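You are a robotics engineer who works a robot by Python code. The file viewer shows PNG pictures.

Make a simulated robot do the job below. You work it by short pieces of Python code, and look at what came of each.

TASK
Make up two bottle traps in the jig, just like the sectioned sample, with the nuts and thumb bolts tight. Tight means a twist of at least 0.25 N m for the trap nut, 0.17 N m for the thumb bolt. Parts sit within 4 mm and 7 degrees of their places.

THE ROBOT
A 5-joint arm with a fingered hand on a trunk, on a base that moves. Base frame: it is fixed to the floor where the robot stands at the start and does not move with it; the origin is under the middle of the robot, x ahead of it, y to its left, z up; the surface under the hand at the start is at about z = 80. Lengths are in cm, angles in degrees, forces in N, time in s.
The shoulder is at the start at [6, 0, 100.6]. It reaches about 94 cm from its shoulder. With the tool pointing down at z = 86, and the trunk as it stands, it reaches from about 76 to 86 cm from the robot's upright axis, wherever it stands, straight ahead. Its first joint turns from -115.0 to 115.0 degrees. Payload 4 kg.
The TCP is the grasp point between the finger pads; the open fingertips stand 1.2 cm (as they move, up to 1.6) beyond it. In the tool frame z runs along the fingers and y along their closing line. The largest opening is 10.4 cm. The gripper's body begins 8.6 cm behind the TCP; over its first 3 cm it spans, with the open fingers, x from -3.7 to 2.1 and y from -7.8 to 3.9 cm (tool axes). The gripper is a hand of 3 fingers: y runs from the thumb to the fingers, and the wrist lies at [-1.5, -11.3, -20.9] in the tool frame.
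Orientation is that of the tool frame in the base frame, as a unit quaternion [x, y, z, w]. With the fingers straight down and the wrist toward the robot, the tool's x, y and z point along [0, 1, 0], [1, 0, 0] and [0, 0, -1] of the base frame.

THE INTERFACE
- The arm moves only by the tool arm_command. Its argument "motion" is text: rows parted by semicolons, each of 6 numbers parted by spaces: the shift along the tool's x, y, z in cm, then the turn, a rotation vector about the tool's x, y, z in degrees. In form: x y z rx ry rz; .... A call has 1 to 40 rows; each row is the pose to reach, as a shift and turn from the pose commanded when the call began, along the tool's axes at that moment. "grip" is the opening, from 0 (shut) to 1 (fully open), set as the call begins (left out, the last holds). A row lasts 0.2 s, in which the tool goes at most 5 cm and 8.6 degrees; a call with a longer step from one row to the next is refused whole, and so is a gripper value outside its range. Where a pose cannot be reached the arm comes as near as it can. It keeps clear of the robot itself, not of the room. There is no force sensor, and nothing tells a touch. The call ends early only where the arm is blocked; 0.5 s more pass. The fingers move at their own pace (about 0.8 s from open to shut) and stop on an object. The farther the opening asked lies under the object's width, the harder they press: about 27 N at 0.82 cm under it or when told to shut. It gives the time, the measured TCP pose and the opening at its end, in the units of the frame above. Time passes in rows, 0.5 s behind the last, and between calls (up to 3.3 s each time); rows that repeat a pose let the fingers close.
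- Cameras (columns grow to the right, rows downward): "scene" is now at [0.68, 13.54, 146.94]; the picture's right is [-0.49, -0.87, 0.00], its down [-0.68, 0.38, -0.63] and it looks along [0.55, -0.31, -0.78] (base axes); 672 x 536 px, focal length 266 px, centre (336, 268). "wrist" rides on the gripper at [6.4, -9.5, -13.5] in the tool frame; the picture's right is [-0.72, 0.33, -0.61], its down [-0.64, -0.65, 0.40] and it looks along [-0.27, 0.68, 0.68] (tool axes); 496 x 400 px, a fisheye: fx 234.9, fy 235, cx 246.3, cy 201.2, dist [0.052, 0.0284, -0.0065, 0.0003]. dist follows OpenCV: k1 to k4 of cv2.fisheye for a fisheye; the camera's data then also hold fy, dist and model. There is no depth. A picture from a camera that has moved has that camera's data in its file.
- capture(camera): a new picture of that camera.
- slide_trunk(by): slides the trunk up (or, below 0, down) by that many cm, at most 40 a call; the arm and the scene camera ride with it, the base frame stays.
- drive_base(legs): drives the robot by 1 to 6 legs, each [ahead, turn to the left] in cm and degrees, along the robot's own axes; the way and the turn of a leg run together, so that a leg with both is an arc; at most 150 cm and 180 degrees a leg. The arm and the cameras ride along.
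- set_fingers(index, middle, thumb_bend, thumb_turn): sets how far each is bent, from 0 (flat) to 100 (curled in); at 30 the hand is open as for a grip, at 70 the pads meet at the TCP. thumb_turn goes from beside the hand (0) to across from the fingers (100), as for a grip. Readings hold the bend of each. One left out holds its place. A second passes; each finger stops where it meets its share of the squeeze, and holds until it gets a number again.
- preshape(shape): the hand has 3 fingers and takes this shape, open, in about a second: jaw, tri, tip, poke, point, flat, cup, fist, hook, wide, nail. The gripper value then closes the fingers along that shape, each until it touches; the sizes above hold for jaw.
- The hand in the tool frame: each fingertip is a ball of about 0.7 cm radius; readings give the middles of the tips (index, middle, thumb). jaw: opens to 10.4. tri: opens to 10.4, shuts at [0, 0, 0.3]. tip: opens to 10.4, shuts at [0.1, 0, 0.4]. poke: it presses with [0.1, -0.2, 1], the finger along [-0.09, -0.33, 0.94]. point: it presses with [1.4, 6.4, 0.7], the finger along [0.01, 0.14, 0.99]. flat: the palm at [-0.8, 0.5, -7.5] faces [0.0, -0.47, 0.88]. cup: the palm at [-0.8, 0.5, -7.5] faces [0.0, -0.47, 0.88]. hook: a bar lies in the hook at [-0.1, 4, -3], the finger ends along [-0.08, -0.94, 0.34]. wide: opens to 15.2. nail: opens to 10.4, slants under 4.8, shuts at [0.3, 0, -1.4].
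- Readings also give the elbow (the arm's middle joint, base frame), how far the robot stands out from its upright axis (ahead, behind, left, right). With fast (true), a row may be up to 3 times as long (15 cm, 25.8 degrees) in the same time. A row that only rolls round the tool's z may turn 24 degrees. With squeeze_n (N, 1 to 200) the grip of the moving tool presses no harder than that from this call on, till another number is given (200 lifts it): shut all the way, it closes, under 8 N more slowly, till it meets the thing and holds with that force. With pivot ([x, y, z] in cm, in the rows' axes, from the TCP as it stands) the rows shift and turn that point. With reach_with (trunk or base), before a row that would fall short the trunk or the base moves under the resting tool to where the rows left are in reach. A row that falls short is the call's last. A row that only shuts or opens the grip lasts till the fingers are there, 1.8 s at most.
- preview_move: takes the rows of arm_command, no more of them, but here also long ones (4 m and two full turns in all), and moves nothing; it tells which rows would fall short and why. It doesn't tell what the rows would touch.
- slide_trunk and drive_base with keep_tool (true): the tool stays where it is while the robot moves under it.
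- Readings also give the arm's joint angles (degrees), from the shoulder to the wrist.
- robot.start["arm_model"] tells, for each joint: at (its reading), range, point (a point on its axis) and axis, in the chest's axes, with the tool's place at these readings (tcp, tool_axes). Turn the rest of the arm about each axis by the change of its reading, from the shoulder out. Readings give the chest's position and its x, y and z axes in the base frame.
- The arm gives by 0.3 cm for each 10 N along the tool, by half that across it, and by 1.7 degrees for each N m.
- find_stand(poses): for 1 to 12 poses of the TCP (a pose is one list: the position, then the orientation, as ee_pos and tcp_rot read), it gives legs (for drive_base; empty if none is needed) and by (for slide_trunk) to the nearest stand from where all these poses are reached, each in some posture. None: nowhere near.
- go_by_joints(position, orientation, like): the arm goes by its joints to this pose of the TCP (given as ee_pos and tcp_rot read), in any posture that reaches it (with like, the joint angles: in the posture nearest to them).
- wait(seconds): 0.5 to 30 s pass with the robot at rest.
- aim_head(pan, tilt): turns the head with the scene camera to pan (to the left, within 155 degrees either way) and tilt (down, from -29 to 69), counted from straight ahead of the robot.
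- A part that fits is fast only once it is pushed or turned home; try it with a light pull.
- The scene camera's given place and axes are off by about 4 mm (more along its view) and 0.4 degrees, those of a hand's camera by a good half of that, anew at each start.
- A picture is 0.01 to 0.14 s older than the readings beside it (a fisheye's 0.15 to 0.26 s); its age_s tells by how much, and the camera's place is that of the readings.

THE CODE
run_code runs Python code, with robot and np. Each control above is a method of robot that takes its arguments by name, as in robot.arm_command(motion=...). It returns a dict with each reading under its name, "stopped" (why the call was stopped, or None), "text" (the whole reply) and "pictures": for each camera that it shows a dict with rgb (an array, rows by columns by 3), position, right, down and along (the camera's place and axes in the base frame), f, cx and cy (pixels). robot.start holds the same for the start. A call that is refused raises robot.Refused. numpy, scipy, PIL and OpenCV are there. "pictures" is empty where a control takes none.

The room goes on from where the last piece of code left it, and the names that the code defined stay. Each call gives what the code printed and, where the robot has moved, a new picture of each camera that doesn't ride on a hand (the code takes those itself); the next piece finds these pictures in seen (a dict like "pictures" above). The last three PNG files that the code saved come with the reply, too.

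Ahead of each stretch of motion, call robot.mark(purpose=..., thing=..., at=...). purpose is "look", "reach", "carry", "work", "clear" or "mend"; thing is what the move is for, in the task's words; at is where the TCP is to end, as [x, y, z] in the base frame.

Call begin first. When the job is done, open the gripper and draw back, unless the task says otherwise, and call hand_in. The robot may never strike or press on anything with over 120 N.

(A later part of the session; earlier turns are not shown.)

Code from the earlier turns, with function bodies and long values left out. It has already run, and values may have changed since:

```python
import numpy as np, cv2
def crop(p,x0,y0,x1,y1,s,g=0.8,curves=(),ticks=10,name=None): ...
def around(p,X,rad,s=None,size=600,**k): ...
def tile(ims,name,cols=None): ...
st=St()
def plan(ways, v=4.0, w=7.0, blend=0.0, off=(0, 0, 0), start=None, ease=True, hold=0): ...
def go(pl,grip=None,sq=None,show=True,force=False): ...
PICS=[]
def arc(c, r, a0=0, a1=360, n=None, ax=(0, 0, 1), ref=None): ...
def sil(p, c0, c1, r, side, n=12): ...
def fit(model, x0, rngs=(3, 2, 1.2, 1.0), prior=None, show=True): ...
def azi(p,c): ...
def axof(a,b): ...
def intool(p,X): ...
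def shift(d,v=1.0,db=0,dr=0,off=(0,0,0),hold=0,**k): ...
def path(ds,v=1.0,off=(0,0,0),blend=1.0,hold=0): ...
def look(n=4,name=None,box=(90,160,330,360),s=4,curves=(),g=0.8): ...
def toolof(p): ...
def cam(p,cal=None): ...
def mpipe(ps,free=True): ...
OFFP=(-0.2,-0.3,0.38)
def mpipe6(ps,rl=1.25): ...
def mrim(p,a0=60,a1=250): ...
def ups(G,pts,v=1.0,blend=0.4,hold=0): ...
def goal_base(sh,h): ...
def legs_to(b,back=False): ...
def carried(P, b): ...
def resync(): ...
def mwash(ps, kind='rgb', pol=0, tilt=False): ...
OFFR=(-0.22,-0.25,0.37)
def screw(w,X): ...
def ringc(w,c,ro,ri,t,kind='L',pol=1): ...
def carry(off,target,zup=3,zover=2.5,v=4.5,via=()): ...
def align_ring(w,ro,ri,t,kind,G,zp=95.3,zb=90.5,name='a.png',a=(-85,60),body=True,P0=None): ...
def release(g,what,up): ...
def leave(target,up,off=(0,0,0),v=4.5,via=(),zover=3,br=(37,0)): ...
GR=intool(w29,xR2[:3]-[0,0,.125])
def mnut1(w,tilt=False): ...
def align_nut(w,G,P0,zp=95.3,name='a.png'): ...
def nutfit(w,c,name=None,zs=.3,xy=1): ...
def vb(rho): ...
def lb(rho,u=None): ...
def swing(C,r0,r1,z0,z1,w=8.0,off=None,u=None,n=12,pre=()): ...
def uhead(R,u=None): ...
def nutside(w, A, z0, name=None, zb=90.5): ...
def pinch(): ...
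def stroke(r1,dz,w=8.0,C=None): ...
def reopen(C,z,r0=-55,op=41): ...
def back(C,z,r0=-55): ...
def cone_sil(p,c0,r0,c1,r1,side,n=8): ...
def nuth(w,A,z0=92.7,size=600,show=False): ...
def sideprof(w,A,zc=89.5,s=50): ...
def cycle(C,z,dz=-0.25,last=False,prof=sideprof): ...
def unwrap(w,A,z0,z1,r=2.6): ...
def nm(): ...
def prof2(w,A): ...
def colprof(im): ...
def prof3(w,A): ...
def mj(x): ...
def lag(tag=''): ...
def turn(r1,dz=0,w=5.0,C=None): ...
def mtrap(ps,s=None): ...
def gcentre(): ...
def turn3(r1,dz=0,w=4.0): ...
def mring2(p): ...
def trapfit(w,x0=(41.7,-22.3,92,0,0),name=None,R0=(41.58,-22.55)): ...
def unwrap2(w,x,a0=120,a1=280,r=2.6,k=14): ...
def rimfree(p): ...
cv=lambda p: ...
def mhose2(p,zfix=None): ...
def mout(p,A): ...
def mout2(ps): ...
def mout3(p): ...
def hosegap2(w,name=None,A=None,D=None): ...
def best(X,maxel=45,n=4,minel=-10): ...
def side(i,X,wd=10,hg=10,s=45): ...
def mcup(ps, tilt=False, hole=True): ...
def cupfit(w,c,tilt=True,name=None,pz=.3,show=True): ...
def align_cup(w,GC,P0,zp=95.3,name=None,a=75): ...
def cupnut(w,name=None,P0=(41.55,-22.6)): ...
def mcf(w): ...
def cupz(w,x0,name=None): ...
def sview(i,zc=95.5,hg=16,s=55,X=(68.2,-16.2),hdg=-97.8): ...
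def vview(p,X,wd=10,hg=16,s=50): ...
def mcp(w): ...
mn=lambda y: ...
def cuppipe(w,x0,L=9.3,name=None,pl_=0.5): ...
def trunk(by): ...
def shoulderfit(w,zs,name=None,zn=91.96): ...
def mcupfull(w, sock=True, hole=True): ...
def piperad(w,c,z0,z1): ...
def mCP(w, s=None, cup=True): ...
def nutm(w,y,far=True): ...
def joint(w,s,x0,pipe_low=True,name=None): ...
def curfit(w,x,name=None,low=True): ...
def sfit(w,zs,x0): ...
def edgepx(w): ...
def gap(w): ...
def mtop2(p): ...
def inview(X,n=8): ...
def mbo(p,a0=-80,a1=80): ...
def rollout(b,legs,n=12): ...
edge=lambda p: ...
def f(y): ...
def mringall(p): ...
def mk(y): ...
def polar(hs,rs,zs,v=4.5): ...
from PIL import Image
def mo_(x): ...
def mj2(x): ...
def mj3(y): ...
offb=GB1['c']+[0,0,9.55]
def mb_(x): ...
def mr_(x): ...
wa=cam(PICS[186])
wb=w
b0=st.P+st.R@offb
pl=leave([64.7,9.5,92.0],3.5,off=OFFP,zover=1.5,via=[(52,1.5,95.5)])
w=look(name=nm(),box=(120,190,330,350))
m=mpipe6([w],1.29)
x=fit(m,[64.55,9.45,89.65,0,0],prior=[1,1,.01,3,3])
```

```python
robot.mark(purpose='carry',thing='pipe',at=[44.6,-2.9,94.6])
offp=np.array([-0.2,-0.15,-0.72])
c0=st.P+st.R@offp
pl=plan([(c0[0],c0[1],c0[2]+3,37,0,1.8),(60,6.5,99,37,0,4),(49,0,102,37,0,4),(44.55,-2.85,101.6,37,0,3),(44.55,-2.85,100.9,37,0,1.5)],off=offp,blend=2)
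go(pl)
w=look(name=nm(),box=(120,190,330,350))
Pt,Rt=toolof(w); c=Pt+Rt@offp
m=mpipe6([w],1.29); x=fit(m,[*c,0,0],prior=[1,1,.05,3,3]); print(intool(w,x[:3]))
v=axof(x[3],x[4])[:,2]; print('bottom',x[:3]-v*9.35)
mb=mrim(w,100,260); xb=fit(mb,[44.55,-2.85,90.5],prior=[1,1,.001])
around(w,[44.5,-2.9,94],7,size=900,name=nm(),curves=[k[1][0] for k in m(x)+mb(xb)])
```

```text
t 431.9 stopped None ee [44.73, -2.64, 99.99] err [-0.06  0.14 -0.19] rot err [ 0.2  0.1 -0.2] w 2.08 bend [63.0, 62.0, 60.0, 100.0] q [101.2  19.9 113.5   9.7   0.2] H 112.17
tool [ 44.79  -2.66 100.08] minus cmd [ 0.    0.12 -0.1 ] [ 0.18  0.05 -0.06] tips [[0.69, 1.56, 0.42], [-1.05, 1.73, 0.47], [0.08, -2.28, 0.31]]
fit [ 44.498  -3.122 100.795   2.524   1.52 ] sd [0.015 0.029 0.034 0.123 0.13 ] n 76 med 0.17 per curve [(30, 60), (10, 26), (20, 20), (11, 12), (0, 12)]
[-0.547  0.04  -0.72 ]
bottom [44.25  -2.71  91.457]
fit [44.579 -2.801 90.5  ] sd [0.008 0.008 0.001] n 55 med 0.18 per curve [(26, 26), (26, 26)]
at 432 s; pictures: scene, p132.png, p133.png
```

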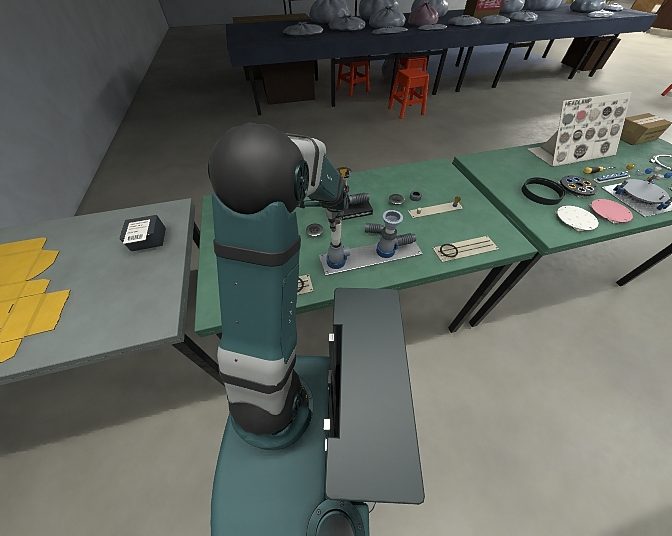

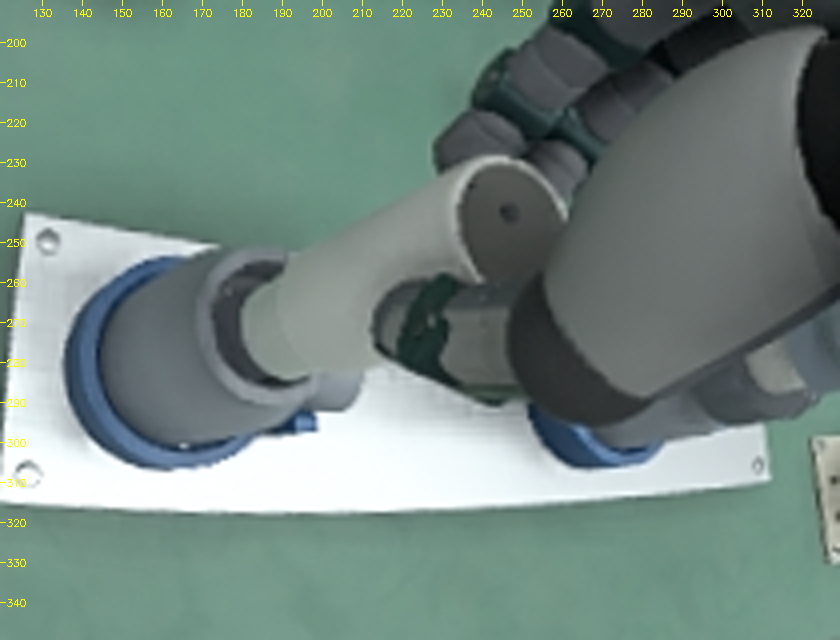

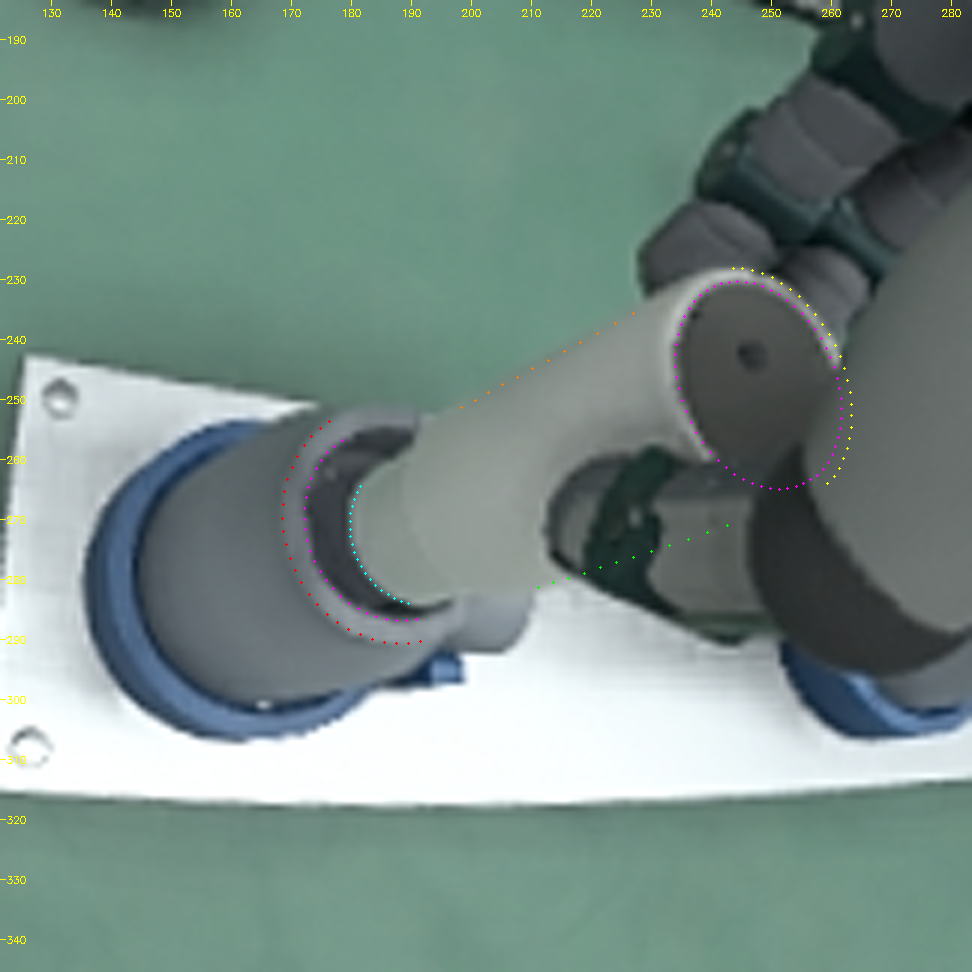

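```python
GP1=dict(c=intool(w,x[:3]),v=Rt.T@v); print(GP1)
e=Pt-st.P; B1=np.array([xb[0],xb[1],90.5])
go(ups(GP1,[(B1[0]-0.0,B1[1]-0.05,99.9,0.8)]))
def pipefit(w,G,name=None):
    Pt,Rt=toolof(w); c=Pt+Rt@G['c']
    m=mpipe6([w],1.29); x=fit(m,[*c,0,0],prior=[1,1,.05,3,3]); v=axof(x[3],x[4])[:,2]
    print('in tool',intool(w,x[:3]),Rt.T@v,'bottom',x[:3]-v*9.35)
    mb=mrim(w,100,260); xb=fit(mb,B1,prior=[1,1,.001])
    if name: around(w,[44.5,-2.9,93],6,size=900,name=name,curves=[k[1][0] for k in m(x)+mb(xb)])
    return x,v,xb
w=look(); x,v,xb=pipefit(w,GP1,nm()); print(st.beta,st.rho)
```

```text
{'c': array([-0.547,  0.04 , -0.72 ]), 'v': array([-0.017,  0.045, -0.999])}
t 432.7 stopped None ee [45.0, -2.52, 99.11] err [ 0.12 -0.11 -0.06] rot err [0.  0.2 0.1] w 2.08 bend [63.0, 62.0, 60.0, 100.0] q [100.8  20.2 115.9   4.5  -1.6] H 112.17
tool [44.98 -2.48 99.19] minus cmd [ 0.1  -0.07  0.02] [0.04 0.21 0.15] tips [[0.69, 1.56, 0.42], [-1.05, 1.73, 0.47], [0.08, -2.28, 0.31]]
fit [44.688 -2.933 99.906  0.129  0.099] sd [0.01  0.017 0.02  0.063 0.065] n 77 med 0.1 per curve [(30, 60), (10, 26), (20, 20), (12, 12), (0, 12)]
in tool [-0.556  0.051 -0.706] [-0.02   0.045 -0.999] bottom [44.672 -2.912 90.556]
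fit [44.634 -2.834 90.5  ] sd [0.006 0.005 0.001] n 54 med 0.12 per curve [(25, 26), (26, 26)]
39.59786015741614 -1.5614090357016237
at 433 s; pictures: scene, p134.png
```

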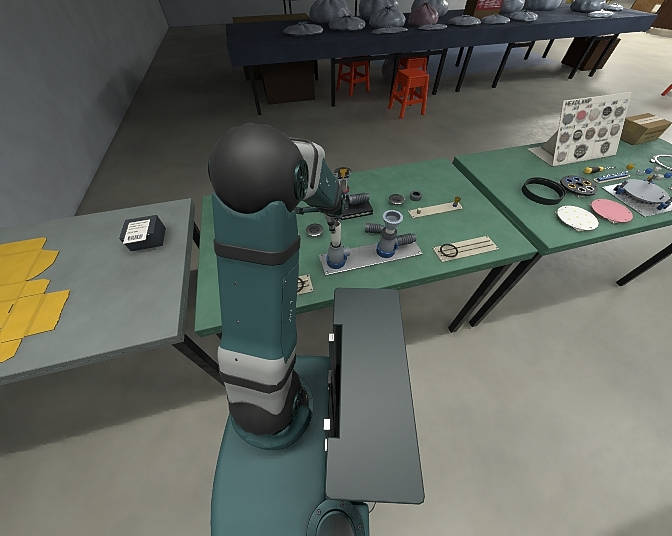

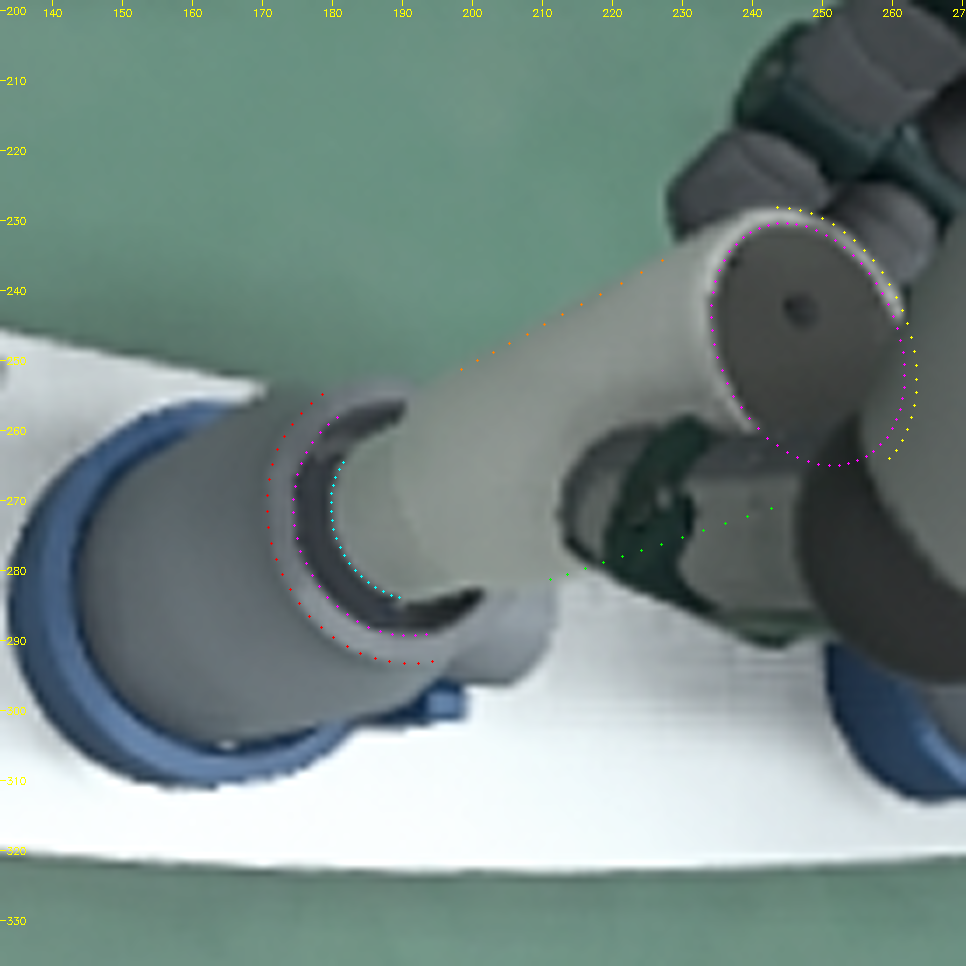

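```python
c=st.P+st.R@GP1['c']; print(c)
tx,ty=c[0]-0.04,c[1]+0.08
go(ups(GP1,[(tx,ty,98.9,0.8),(tx,ty,97.5,0.6),(tx,ty,95.3,0.9)]))
lag()
w=look(); 
def pipefit2(w,G,name=None):
    Pt,Rt=toolof(w); c=Pt+Rt@G['c']
    def m(x):
        c=np.array(x[:3]); v=axof(x[3],x[4])[:,2]; az=azi(w,c)
        return [(w,arc(c,1.371,az-20,az+190,ax=v),'L',1),(w,arc(c,1.555,az-10,az+80,ax=v),'L',-1),(w,sil(w,c-v*1.5,c-v*4.2,1.555,-1),'rgb',0)]
    x=fit(m,[*c,0,0],prior=[1,1,.1,3,3]); v=axof(x[3],x[4])[:,2]
    print('in tool',intool(w,x[:3]),Rt.T@v)
    mb=mrim(w,100,260); xb=fit(mb,B1,prior=[1,1,1])
    if name: around(w,[44.5,-2.9,92],6,size=900,name=name,curves=[k[1][0] for k in m(x)+mb(xb)])
    return x,v,xb
x,v,xb=pipefit2(w,GP1,nm())
```

```text
[44.579 -2.851 99.9  ]
t 434.5 stopped None ee [44.81, -2.51, 94.68] err [-0.03 -0.18  0.11] rot err [0.1 0.  0.1] w 2.09 bend [63.0, 62.0, 60.0, 100.0] q [100.8  25.4 117.4  -2.3  -1.6] H 112.17
 dq [-0.07 -0.29 -0.09  0.48 -0.04] dP [-0.03 -0.18  0.11] tips [0.69, 1.56, 0.42] [0.08, -2.28, 0.31] w 2.09
tool [44.8  -2.42 94.73] minus cmd [-0.04 -0.09  0.16] [0.07 0.11 0.08] tips [[0.69, 1.56, 0.42], [-1.05, 1.73, 0.47], [0.08, -2.28, 0.31]]
fit [44.511 -2.884 95.449 -0.444  0.914] sd [0.022 0.046 0.052 0.483 0.605] n 43 med 0.11 per curve [(28, 35), (10, 15), (0, 12)]
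in tool [-0.555  0.058 -0.709] [-0.002  0.051 -0.999]
fit [44.499 -2.83  90.325] sd [0.034 0.083 0.16 ] n 33 med 0.11 per curve [(17, 26), (13, 26)]
at 435 s; pictures: scene, p135.png
```

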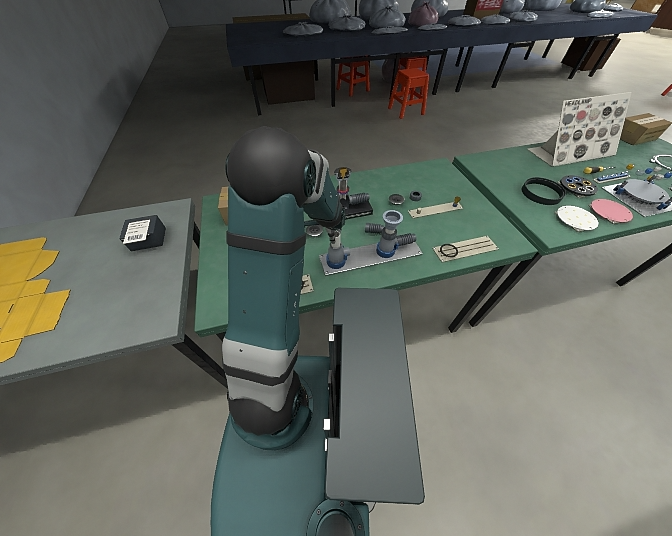

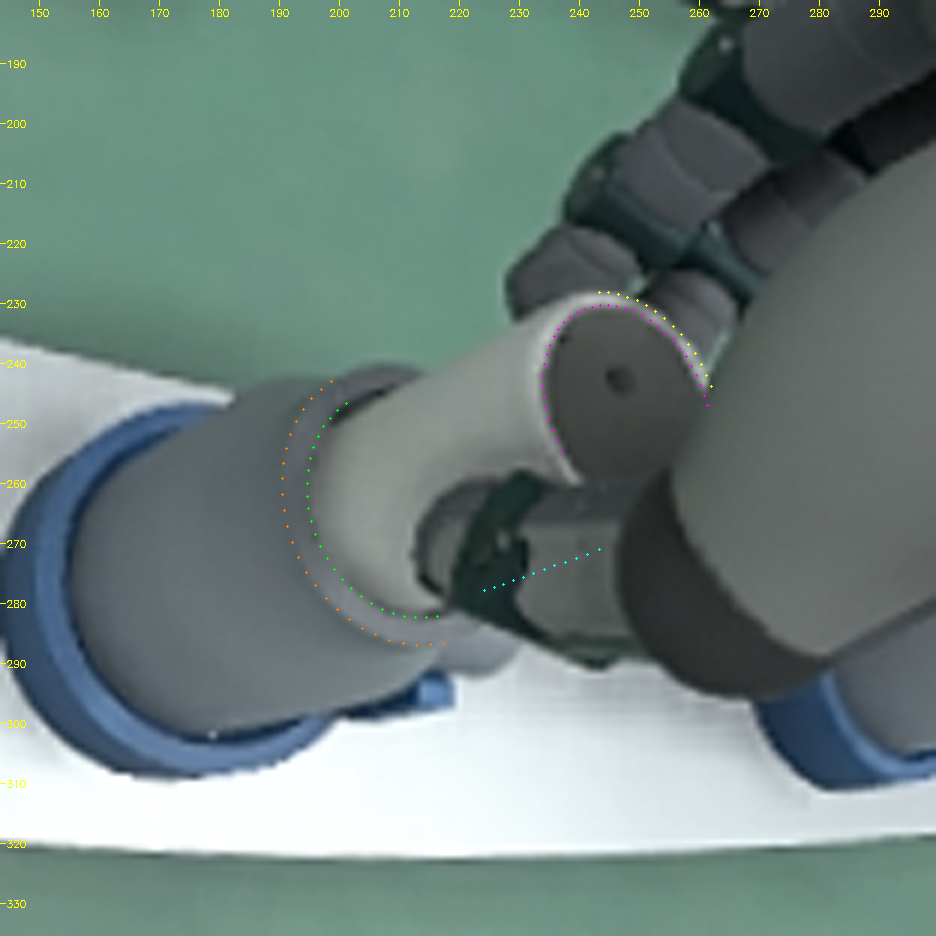

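```python
robot.mark(purpose='work',thing='pipe',at=[44.8,-2.4,94.6])
w0=w
go(shift((0,0,-0.8),v=0.5,hold=1),sq=27); lag('press')
w1=look(); x1,v,xb1=pipefit2(w1,GP1)
go(shift((0,0,1.35),v=0.7)); lag('pull')
w2=look(); x2,v,xb2=pipefit2(w2,GP1)
tile([crop(p,140,215,280,320,5) for p in (w0,w1,w2)],nm(),cols=2)
```

```text
t 435.6 stopped None ee [44.84, -2.32, 94.4] err [0.   0.01 0.63] rot err [-0.1 -0.2  0.1] w 1.99 bend [64.0, 63.0, 59.0, 100.0] q [100.8  25.9 117.4  -3.1  -1.6] H 111.99
press dq [-0.07 -0.58 -0.17  0.55 -0.04] dP [0.   0.01 0.63] tips [0.6, 1.46, 0.39] [0.16, -1.97, 0.28] w 1.99
tool [44.89 -2.36 94.4 ] minus cmd [ 0.05 -0.04  0.63] [-0.11 -0.19  0.13] tips [[0.6, 1.46, 0.39], [-1.21, 1.71, 0.28], [0.16, -1.97, 0.28]]
fit [44.637 -3.093 95.131  0.334 -0.687] sd [0.02  0.042 0.046 0.45  0.538] n 42 med 0.09 per curve [(28, 35), (9, 15), (0, 12)]
in tool [-0.755  0.243 -0.707] [-0.029  0.042 -0.999]
fit [44.599 -2.913 90.223] sd [0.041 0.106 0.194] n 38 med 0.17 per curve [(19, 26), (16, 26)]
t 436.6 stopped None ee [44.75, -2.34, 95.12] err [-0.09 -0.01  0.  ] rot err [ 0. -0. -0.] w 1.99 bend [64.0, 62.0, 59.0, 100.0] q [100.8  24.8 117.4  -1.9  -1.6] H 112.03
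pull dq [-0.07 -0.02  0.02 -0.1  -0.04] dP [-0.09 -0.01  0.  ] tips [0.54, 1.53, 0.41] [-0.01, -2.05, 0.25] w 1.99
tool [44.81 -2.3  95.11] minus cmd [-0.03  0.03 -0.01] [-0.03 -0.01  0.06] tips [[0.54, 1.53, 0.41], [-1.09, 1.76, 0.37], [-0.01, -2.05, 0.25]]
fit [44.512 -2.969 95.837  0.839 -0.131] sd [0.021 0.045 0.049 0.475 0.571] n 41 med 0.1 per curve [(27, 35), (9, 15), (0, 12)]
in tool [-0.73   0.167 -0.711] [-0.031  0.052 -0.998]
fit [44.49  -2.731 90.859] sd [0.024 0.062 0.116] n 41 med 0.12 per curve [(22, 26), (16, 26)]
at 437 s; pictures: scene, p136.png
```

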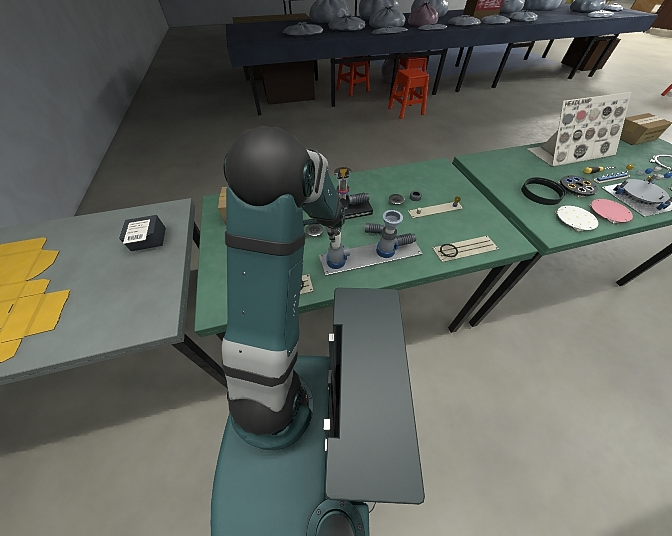

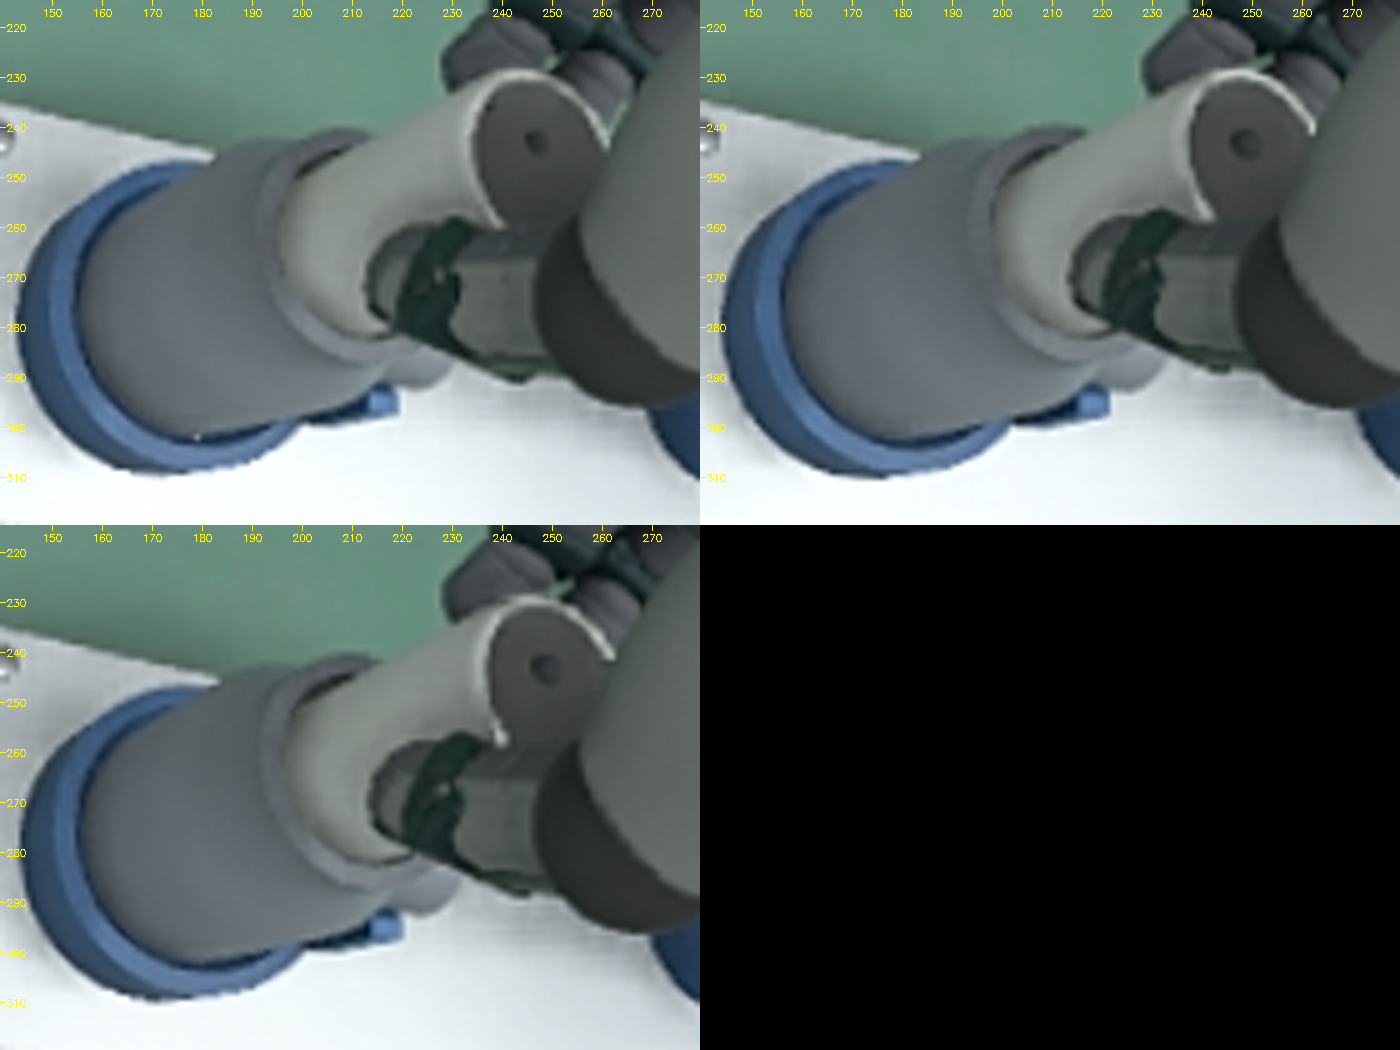

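```python
go(shift((0,0,0.9),v=0.7)); lag('pull')
w3=look(); x3,v,xb3=pipefit2(w3,GP1)
for p in (w0,w1,w2,w3):
    xb=fit(mrim(p,100,260),B1,prior=[1,1,.001],show=False); print(xb, intool(p,xb))
tile([crop(p,140,215,280,320,5) for p in (w0,w3)],nm(),cols=2)
```

```text
t 437.5 stopped None ee [44.81, -2.21, 96.01] err [-0.03  0.12 -0.01] rot err [ 0. -0. -0.] w 2.08 bend [64.0, 62.0, 59.0, 100.0] q [100.7  23.7 117.2  -0.6  -1.5] H 112.04
pull dq [-0.17 -0.01 -0.01 -0.08  0.06] dP [-0.03  0.12 -0.01] tips [0.51, 1.54, 0.27] [-0.01, -2.05, 0.25] w 2.08
tool [44.9  -2.28 96.02] minus cmd [0.06 0.05 0.01] [-0.    0.03  0.12] tips [[0.51, 1.54, 0.27], [-0.97, 1.78, 0.36], [-0.01, -2.05, 0.25]]
fit [44.571 -2.957 96.756  1.662 -1.364] sd [0.022 0.048 0.052 0.535 0.634] n 41 med 0.11 per curve [(27, 35), (9, 15), (0, 12)]
in tool [-0.754  0.151 -0.712] [-0.055  0.042 -0.998]
fit [44.536 -2.746 90.663] sd [0.034 0.092 0.185] n 35 med 0.19 per curve [(13, 26), (19, 26)]
[44.462 -2.74  90.5  ] [-0.378 -0.276  4.228]
[44.54  -2.762 90.5  ] [-0.461 -0.252  3.9  ]
[44.563 -2.922 90.5  ] [-0.567 -0.061  4.619]
[44.568 -2.823 90.5  ] [-0.535 -0.209  5.531]
at 438 s; pictures: scene, p137.png
```

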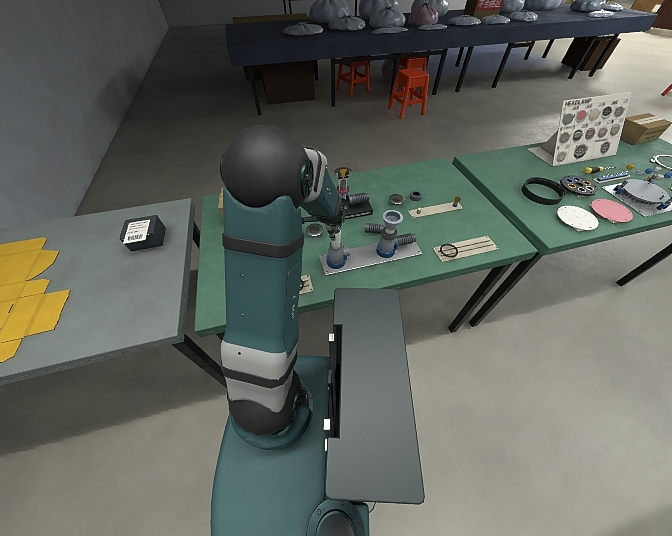

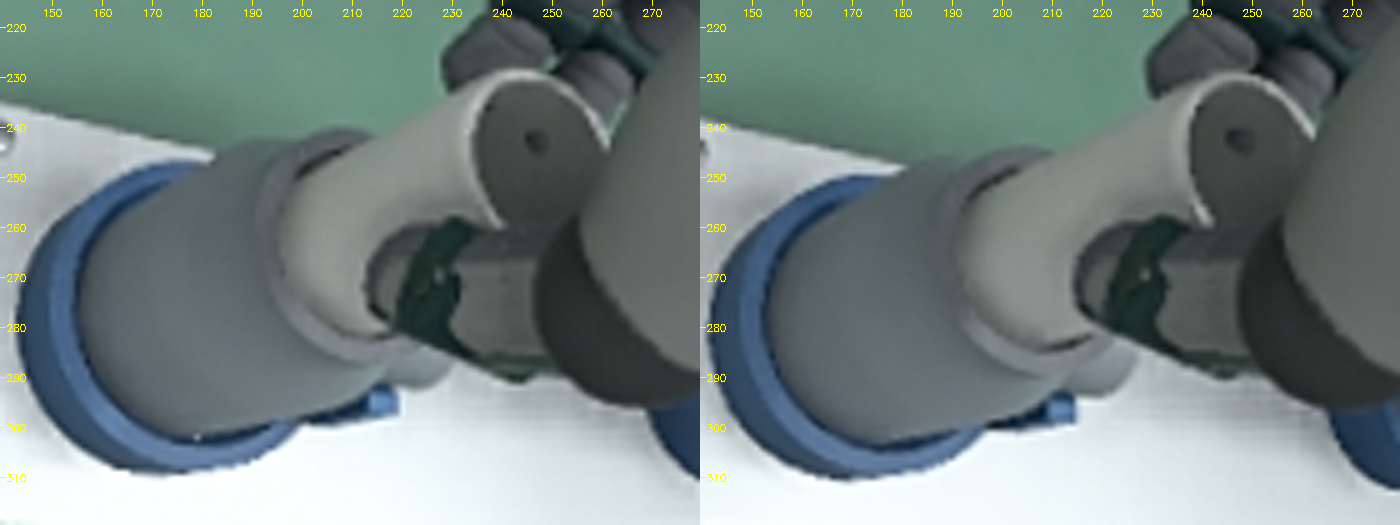

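```python
go(shift((0.0,0.08,-1.42),v=0.9),sq=15); lag()
release(0.58,'pipe',3)
robot.mark(purpose='reach',thing='blue washer',at=[41.8,21.9,81.8])
pl=leave([41.8,21.9,84.2],3.0,off=OFFR,zover=2.5,via=[(43.5,8,96)])
print(len(pl),[k['q'].round(0) for k in pl][-1])
go(pl)
w=look(name=nm(),box=(60,150,330,380),s=3)
xr=fit(mwash([w],'br',-1),[41.8,21.9,81.63,2.165,1.70,.46],prior=[1,1,.001,.01,.01,.001],rngs=(5,3,2,1.2,1)); print(intool(w,xr[:3]))
```

```text
t 438.8 stopped None ee [44.84, -2.29, 94.62] err [ 0.   -0.04  0.02] rot err [ 0.1 -0.1  0. ] w 2.15 bend [63.0, 61.0, 60.0, 100.0] q [100.7  25.5 117.5  -2.6  -1.5] H 112.04
 dq [-0.1   0.07 -0.06 -0.01  0.06] dP [ 0.   -0.04  0.02] tips [0.57, 1.49, 0.41] [-0.01, -2.05, 0.25] w 2.15
11 [ 76.  30. 138. -25.   0.]
t 442.7 stopped None ee [42.05, 22.05, 84.66] err [-0.04 -0.02  0.09] rot err [ 0.2 -0.3 -0.3] w 5.93 bend [47.0, 47.0, 47.0, 100.0] q [ 75.7  30.2 138.1 -25.6   0.3] H 112.04
tool [42.05 22.05 84.62] minus cmd [-0.04 -0.02  0.05] [ 0.21 -0.22 -0.25] tips [[0.6, 3.66, 0.42], [-1.15, 3.73, 0.36], [-0.02, -3.79, 0.32]]
fit [41.454 21.914 81.63   2.137  1.702  0.46 ] sd [0.005 0.004 0.    0.004 0.003 0.   ] n 67 med 0.1 per curve [(17, 25), (17, 25), (13, 21), (14, 21)]
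[-0.261 -0.569  2.983]
at 443 s; pictures: scene, p138.png
```

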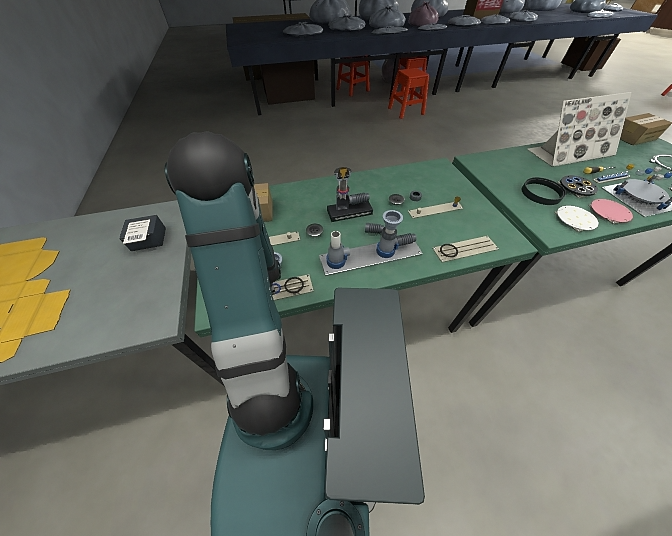

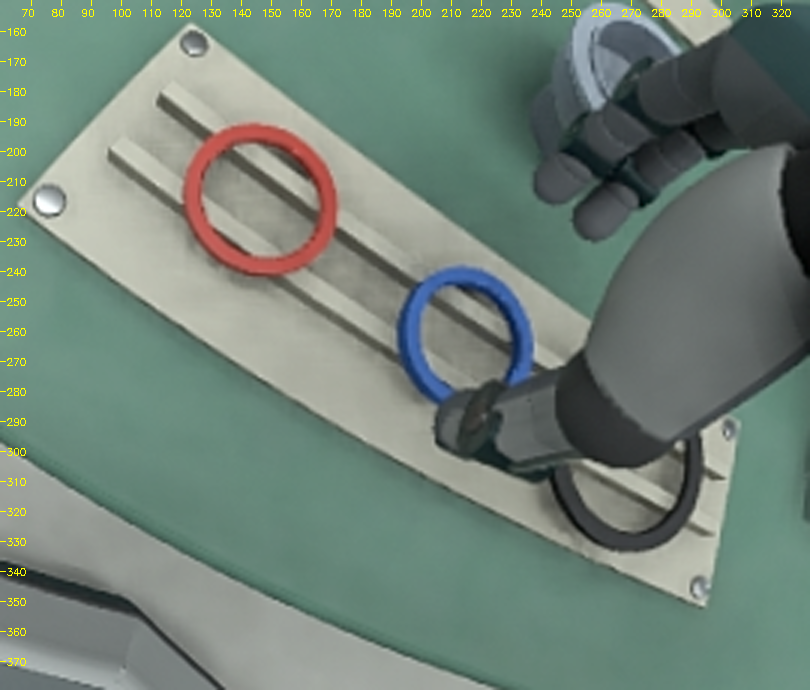

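```python
xred=fit(mwash([w],'red',-1),[42.4,28.8,81.42,2.16,1.72,.25],prior=[1,1,.001,.01,.01,.001],rngs=(5,3,2,1.2,1))
xblk=fit(mwash([w],'L',1),[40.3,15.16,81.52,3.39,2.78,.35],prior=[1,1,.001,.01,.01,.001],rngs=(5,3,2,1.2,1))
print(GR,OFFR)
go(plan([(xr[0],xr[1],81.36,37,0,1.5)],off=OFFR))
go(shift((0,0,0)),grip=0.0,sq=6)
w=look(name=nm(),box=(120,190,330,350))
xr=fit(mwash([w],'br',-1,tilt=True),[41.45,21.9,81.63,2.14,1.70,.46,0,0],prior=[1,1,.01,.01,.01,.001,3,3],rngs=(5,3,2,1.2,1)); print(intool(w,xr[:3]-[0,0,.23]))
```

```text
fit [42.514 28.845 81.42   2.1    1.713  0.25 ] sd [0.002 0.003 0.    0.002 0.002 0.   ] n 98 med 0.1 per curve [(25, 25), (25, 25), (21, 21), (21, 21)]
fit [40.285 15.261 81.52   3.387  2.779  0.35 ] sd [0.007 0.005 0.    0.005 0.004 0.   ] n 47 med 0.1 per curve [(12, 25), (11, 25), (9, 21), (9, 21)]
[-0.205 -0.212  0.4  ] (-0.22, -0.25, 0.37)
t 444.0 stopped None ee [41.71, 21.99, 81.65] err [-0.03 -0.09 -0.08] rot err [ 0.2 -0.3 -0.2] w 5.93 bend [47.0, 47.0, 47.0, 100.0] q [ 75.7  36.  137.1 -30.3   0.3] H 112.04
t 445.7 stopped None ee [41.7, 22.0, 81.68] err [-0.04 -0.08 -0.05] rot err [ 0.2 -0.3 -0.2] w 3.49 bend [57.0, 58.0, 55.0, 100.0] q [ 75.7  36.  137.2 -30.3   0.3] H 112.04
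tool [41.81 22.11 81.6 ] minus cmd [ 0.06  0.03 -0.13] [ 0.16 -0.19 -0.16] tips [[0.58, 2.36, 0.38], [-1.08, 2.27, 0.55], [0.04, -2.8, 0.32]]
fit [41.652 21.935 81.63   2.148  1.691  0.46   0.353 -0.203] sd [0.01  0.008 0.006 0.009 0.01  0.001 0.398 0.397] n 59 med 0.12 per curve [(12, 25), (13, 25), (14, 21), (12, 21)]
[-0.203 -0.117  0.201]
at 446 s; pictures: scene, p139.png
```

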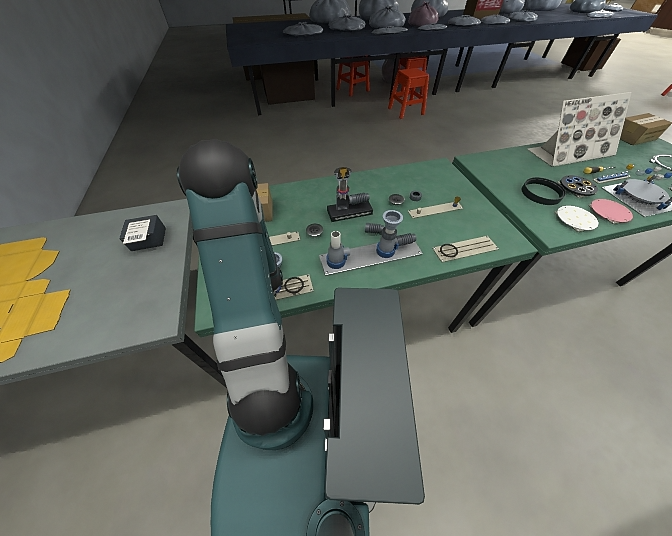

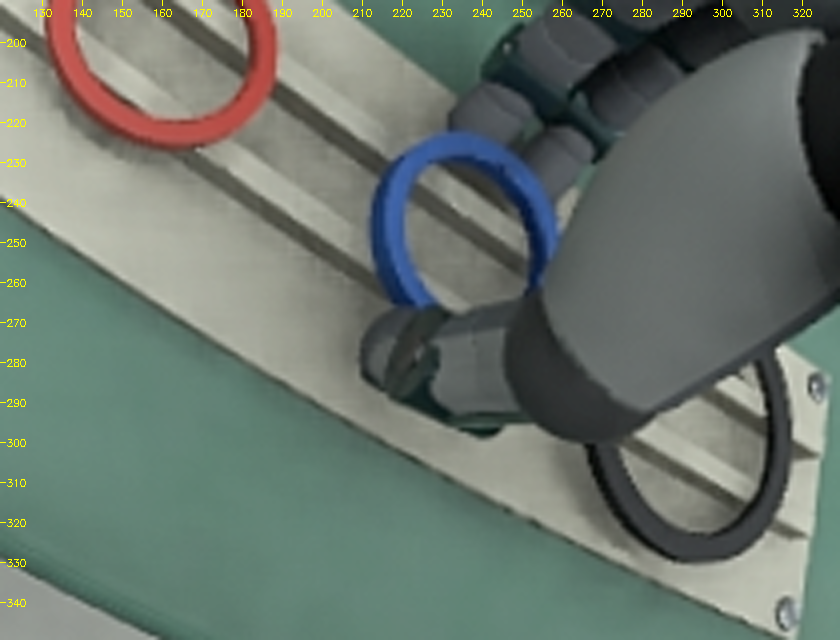

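```python
robot.mark(purpose='carry',thing='blue washer',at=[44.7,-2.7,91.2])
GR1=np.array([-0.2,-0.15,0.27]); PT1=np.array([44.55,-2.85,95.35])
pl=carry(GR1,[44.55,-2.85,96.1],zup=3,zover=1.5,via=[(42.5,14,92)])
print(len(pl)); go(pl)
w=look()
cr,v,xp=align_ring(w,2.15,1.70,.46,('br',-1),GR1,name=nm(),P0=PT1); print(v)
```

```text
12
t 448.6 stopped None ee [44.66, -2.84, 96.31] err [-0.13 -0.06 -0.06] rot err [ 0.1 -0.1  0. ] w 3.32 bend [58.0, 58.0, 55.0, 100.0] q [101.3  24.  114.9   4.1   0.1] H 112.04
tool [44.74 -2.75 96.34] minus cmd [-0.05  0.03 -0.03] [-0.   -0.03  0.  ] tips [[0.7, 2.22, 0.43], [-1.09, 2.13, 0.46], [0.04, -2.8, 0.32]]
fit [44.519 -2.845 96.302  2.154  1.697  0.466 -0.573  0.727] sd [0.008 0.011 0.014 0.004 0.004 0.006 0.246 0.377] n 49 med 0.09 per curve [(12, 25), (11, 25), (6, 21), (12, 21)]
fit [44.565 -2.891] sd [0.01  0.009] n 43 med 0.18 per curve [(20, 24), (14, 24), (7, 12)]
fit [44.556 -2.735 90.5  ] sd [0.009 0.01  0.001] n 49 med 0.2 per curve [(23, 23), (23, 23)]
ring [44.516 -2.847 96.072] in tool [-0.209 -0.118  0.267] pipe-ring [ 0.048 -0.044]
[0.013 0.01  1.   ]
at 449 s; pictures: scene, p140.png
```

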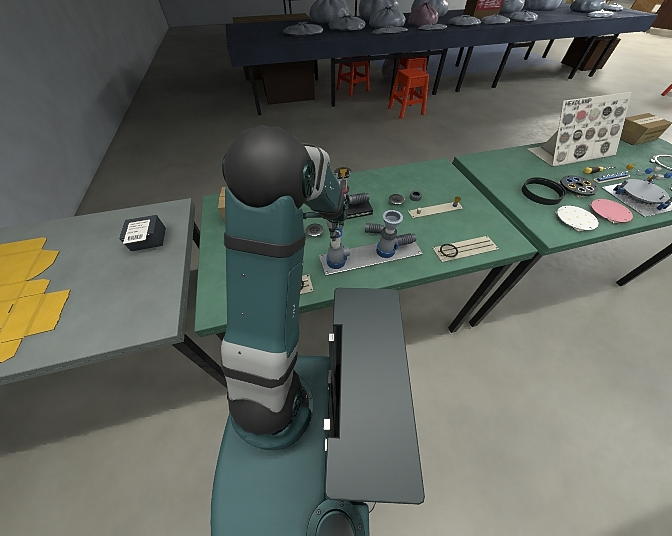

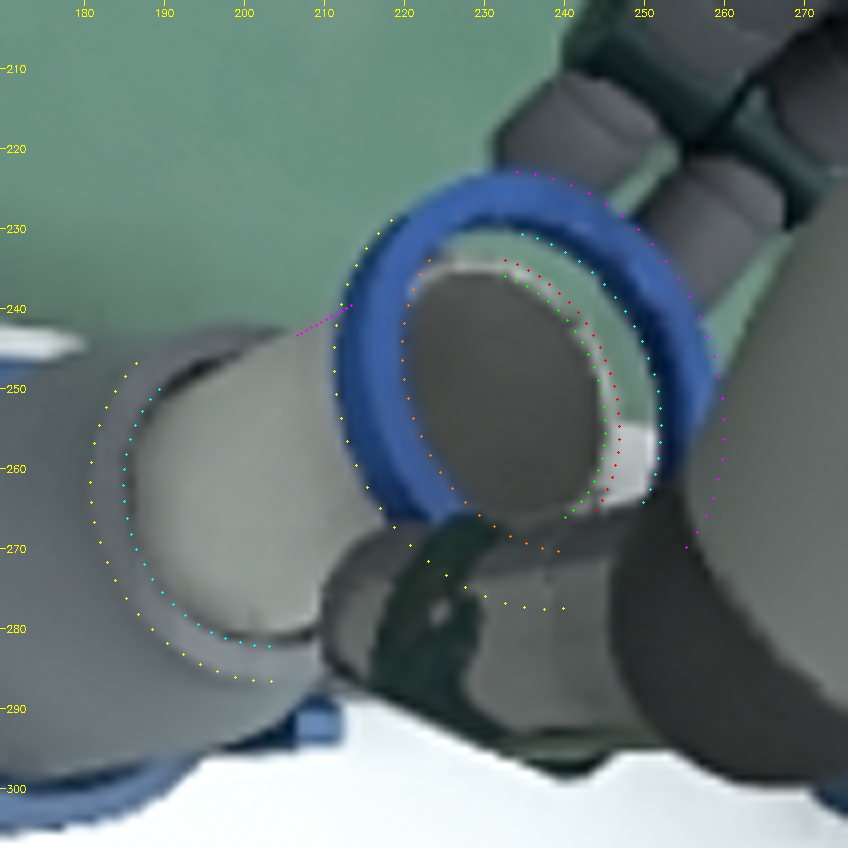

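```python
go(path([(0.05,-0.04,-0.3,0.6),(0.05,-0.04,-1.5,0.9),(0.05,0.02,-5.1,1.5)],off=GR1,blend=0.3)); lag()
w=look(name=nm(),box=(150,200,290,320),s=5)
Pt,Rt=toolof(w)
xr=fit(mwash([w],'br',-1,tilt=True),[*(Pt+Rt@GR1+[0,0,.23]),2.15,1.70,.46,0,0],prior=[1,1,.05,.01,.01,.001,3,3]); print(intool(w,xr[:3]-[0,0,.23]))
```

```text
t 450.3 stopped None ee [44.83, -2.91, 91.4] err [-0.01 -0.15  0.13] rot err [ 0.3  0.  -0. ] w 3.32 bend [58.0, 58.0, 55.0, 100.0] q [101.2  30.4 115.1  -2.5   0.1] H 112.04
 dq [-0.13 -0.05 -0.19  0.24  0.1 ] dP [-0.01 -0.15  0.13] tips [0.7, 2.22, 0.43] [0.04, -2.8, 0.32] w 3.32
tool [44.88 -2.76 91.38] minus cmd [0.04 0.   0.11] [0.15 0.02 0.03] tips [[0.7, 2.22, 0.43], [-1.09, 2.13, 0.46], [0.04, -2.8, 0.32]]
fit [44.649 -2.871 91.353  2.155  1.696  0.46  -2.411  0.372] sd [0.014 0.024 0.027 0.006 0.005 0.001 1.116 0.694] n 36 med 0.1 per curve [(3, 25), (13, 25), (0, 21), (12, 21)]
[-0.226 -0.114  0.26 ]
at 450 s; pictures: scene, p141.png
```

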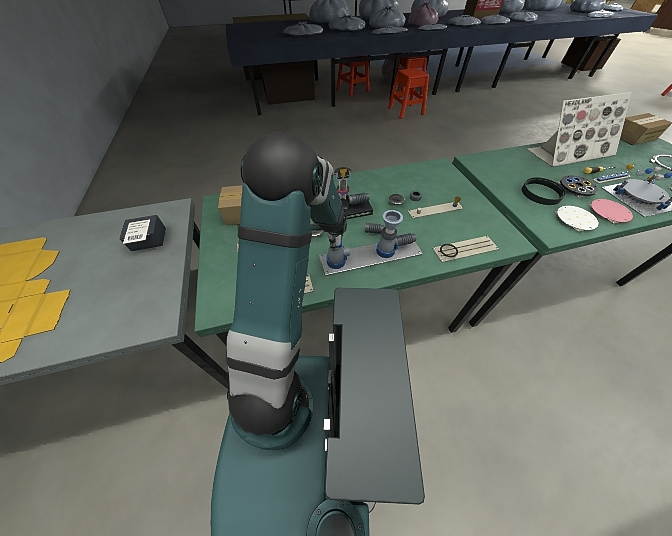

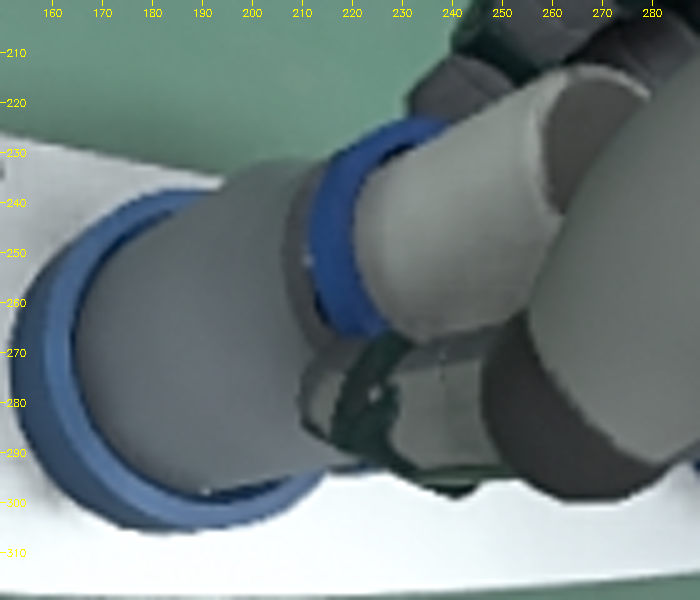

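```python
robot.mark(purpose='clear',thing='blue washer',at=[44.8,-2.8,97.5])
go(shift((0,0,-0.2),v=0.5),show=False)
go(shift((0,0,0)),grip=0.58,show=False)
robot.mark(purpose='reach',thing='red ring',at=[42.7,28.9,81.7])
pl=leave([42.5,28.85,83.3],7.0,off=OFFR,zover=3,via=[(43.5,10,97)])
print(len(pl),[k['q'].round(0) for k in pl][-1]); print(np.array([k['P'] for k in pl])[:6])
go(pl)
w=look(name=nm(),box=(120,190,330,350))
xred=fit(mwash([w],'red',-1),[42.5,28.85,81.42,2.12,1.72,.25],prior=[1,1,.001,.01,.01,.001],rngs=(5,3,2,1.2,1)); print(intool(w,xred[:3]))
```

```text
14 [ 66.  32. 137. -26.   0.]
[[44.84  -2.76  91.672]
 [44.84  -2.76  93.477]
 [44.84  -2.76  95.884]
 [44.694 -0.904 97.963]
 [44.352  3.408 97.734]
 [44.009  7.721 97.499]]
t 455.1 stopped None ee [42.75, 28.96, 83.71] err [-0.01 -0.1   0.04] rot err [ 0.2 -0.3 -0.2] w 6.21 bend [47.0, 47.0, 46.0, 100.0] q [ 66.3  32.3 137.4 -27.    0.3] H 112.04
tool [42.82 28.99 83.62] minus cmd [ 0.06 -0.07 -0.05] [ 0.19 -0.26 -0.22] tips [[0.55, 3.66, 0.5], [-1.05, 3.8, 0.37], [-0.05, -3.73, 0.35]]
fit [42.49  28.93  81.42   2.074  1.722  0.25 ] sd [0.004 0.004 0.001 0.004 0.003 0.001] n 75 med 0.11 per curve [(20, 25), (16, 25), (18, 21), (15, 21)]
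[-0.083 -0.336  2.195]
at 455 s; pictures: scene, p142.png
```

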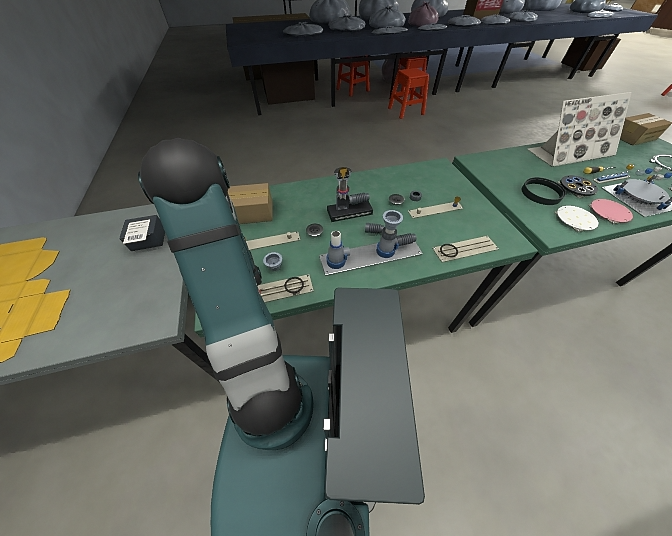

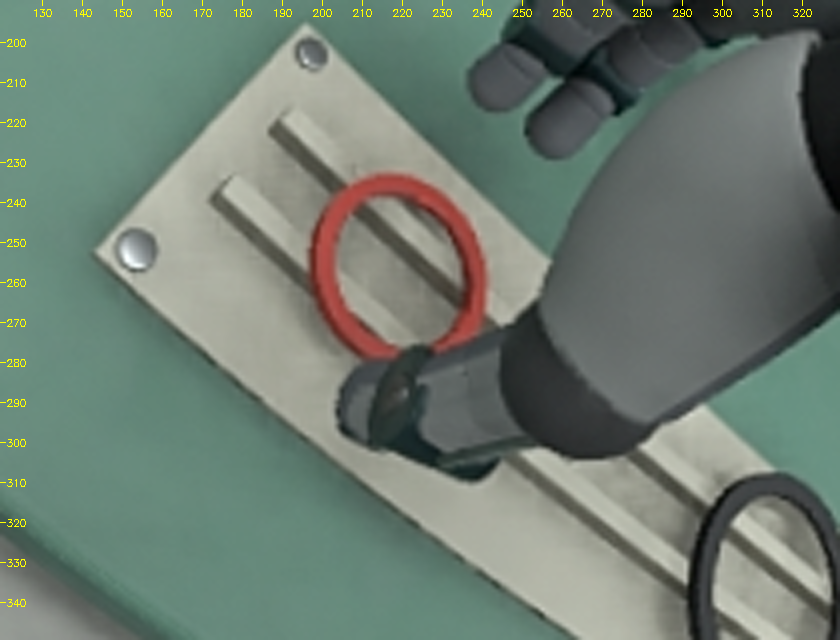

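```python
go(plan([(42.52,28.97,81.37,37,0,1.3)],off=OFFR))
go(shift((0,0,0)),grip=0.0,sq=6)
w=look(name=nm(),box=(150,200,290,320),s=5)
xr=fit(mwash([w],'red',-1,tilt=True),[42.5,28.9,81.42,2.09,1.72,.25,0,0],prior=[1,1,.01,.01,.01,.001,3,3],rngs=(5,3,2,1.2,1)); print(intool(w,xr[:3]-[0,0,.125]))
```

```text
t 455.9 stopped None ee [42.7, 29.16, 81.65] err [-0.08 -0.02 -0.09] rot err [ 0.   0.  -0.1] w 6.21 bend [47.0, 47.0, 46.0, 100.0] q [ 66.   36.  136.4 -29.4   0.1] H 112.04
t 457.8 stopped None ee [42.71, 29.15, 81.69] err [-0.07 -0.03 -0.05] rot err [-0.  -0.2 -0.1] w 3.4 bend [58.0, 57.0, 55.0, 100.0] q [ 66.   36.  136.4 -29.5   0.1] H 112.04
tool [42.79 29.2  81.76] minus cmd [0.02 0.01 0.02] [ 0.   -0.11  0.03] tips [[0.62, 2.22, 0.4], [-1.11, 2.37, 0.4], [0.04, -2.71, 0.28]]
fit [42.809 28.653 81.42   2.088  1.724  0.25  -2.212  3.163] sd [0.026 0.015 0.009 0.008 0.009 0.001 1.309 0.927] n 49 med 0.18 per curve [(8, 25), (12, 25), (11, 21), (10, 21)]
[-0.543  0.031  0.465]
at 458 s; pictures: scene, p143.png
```

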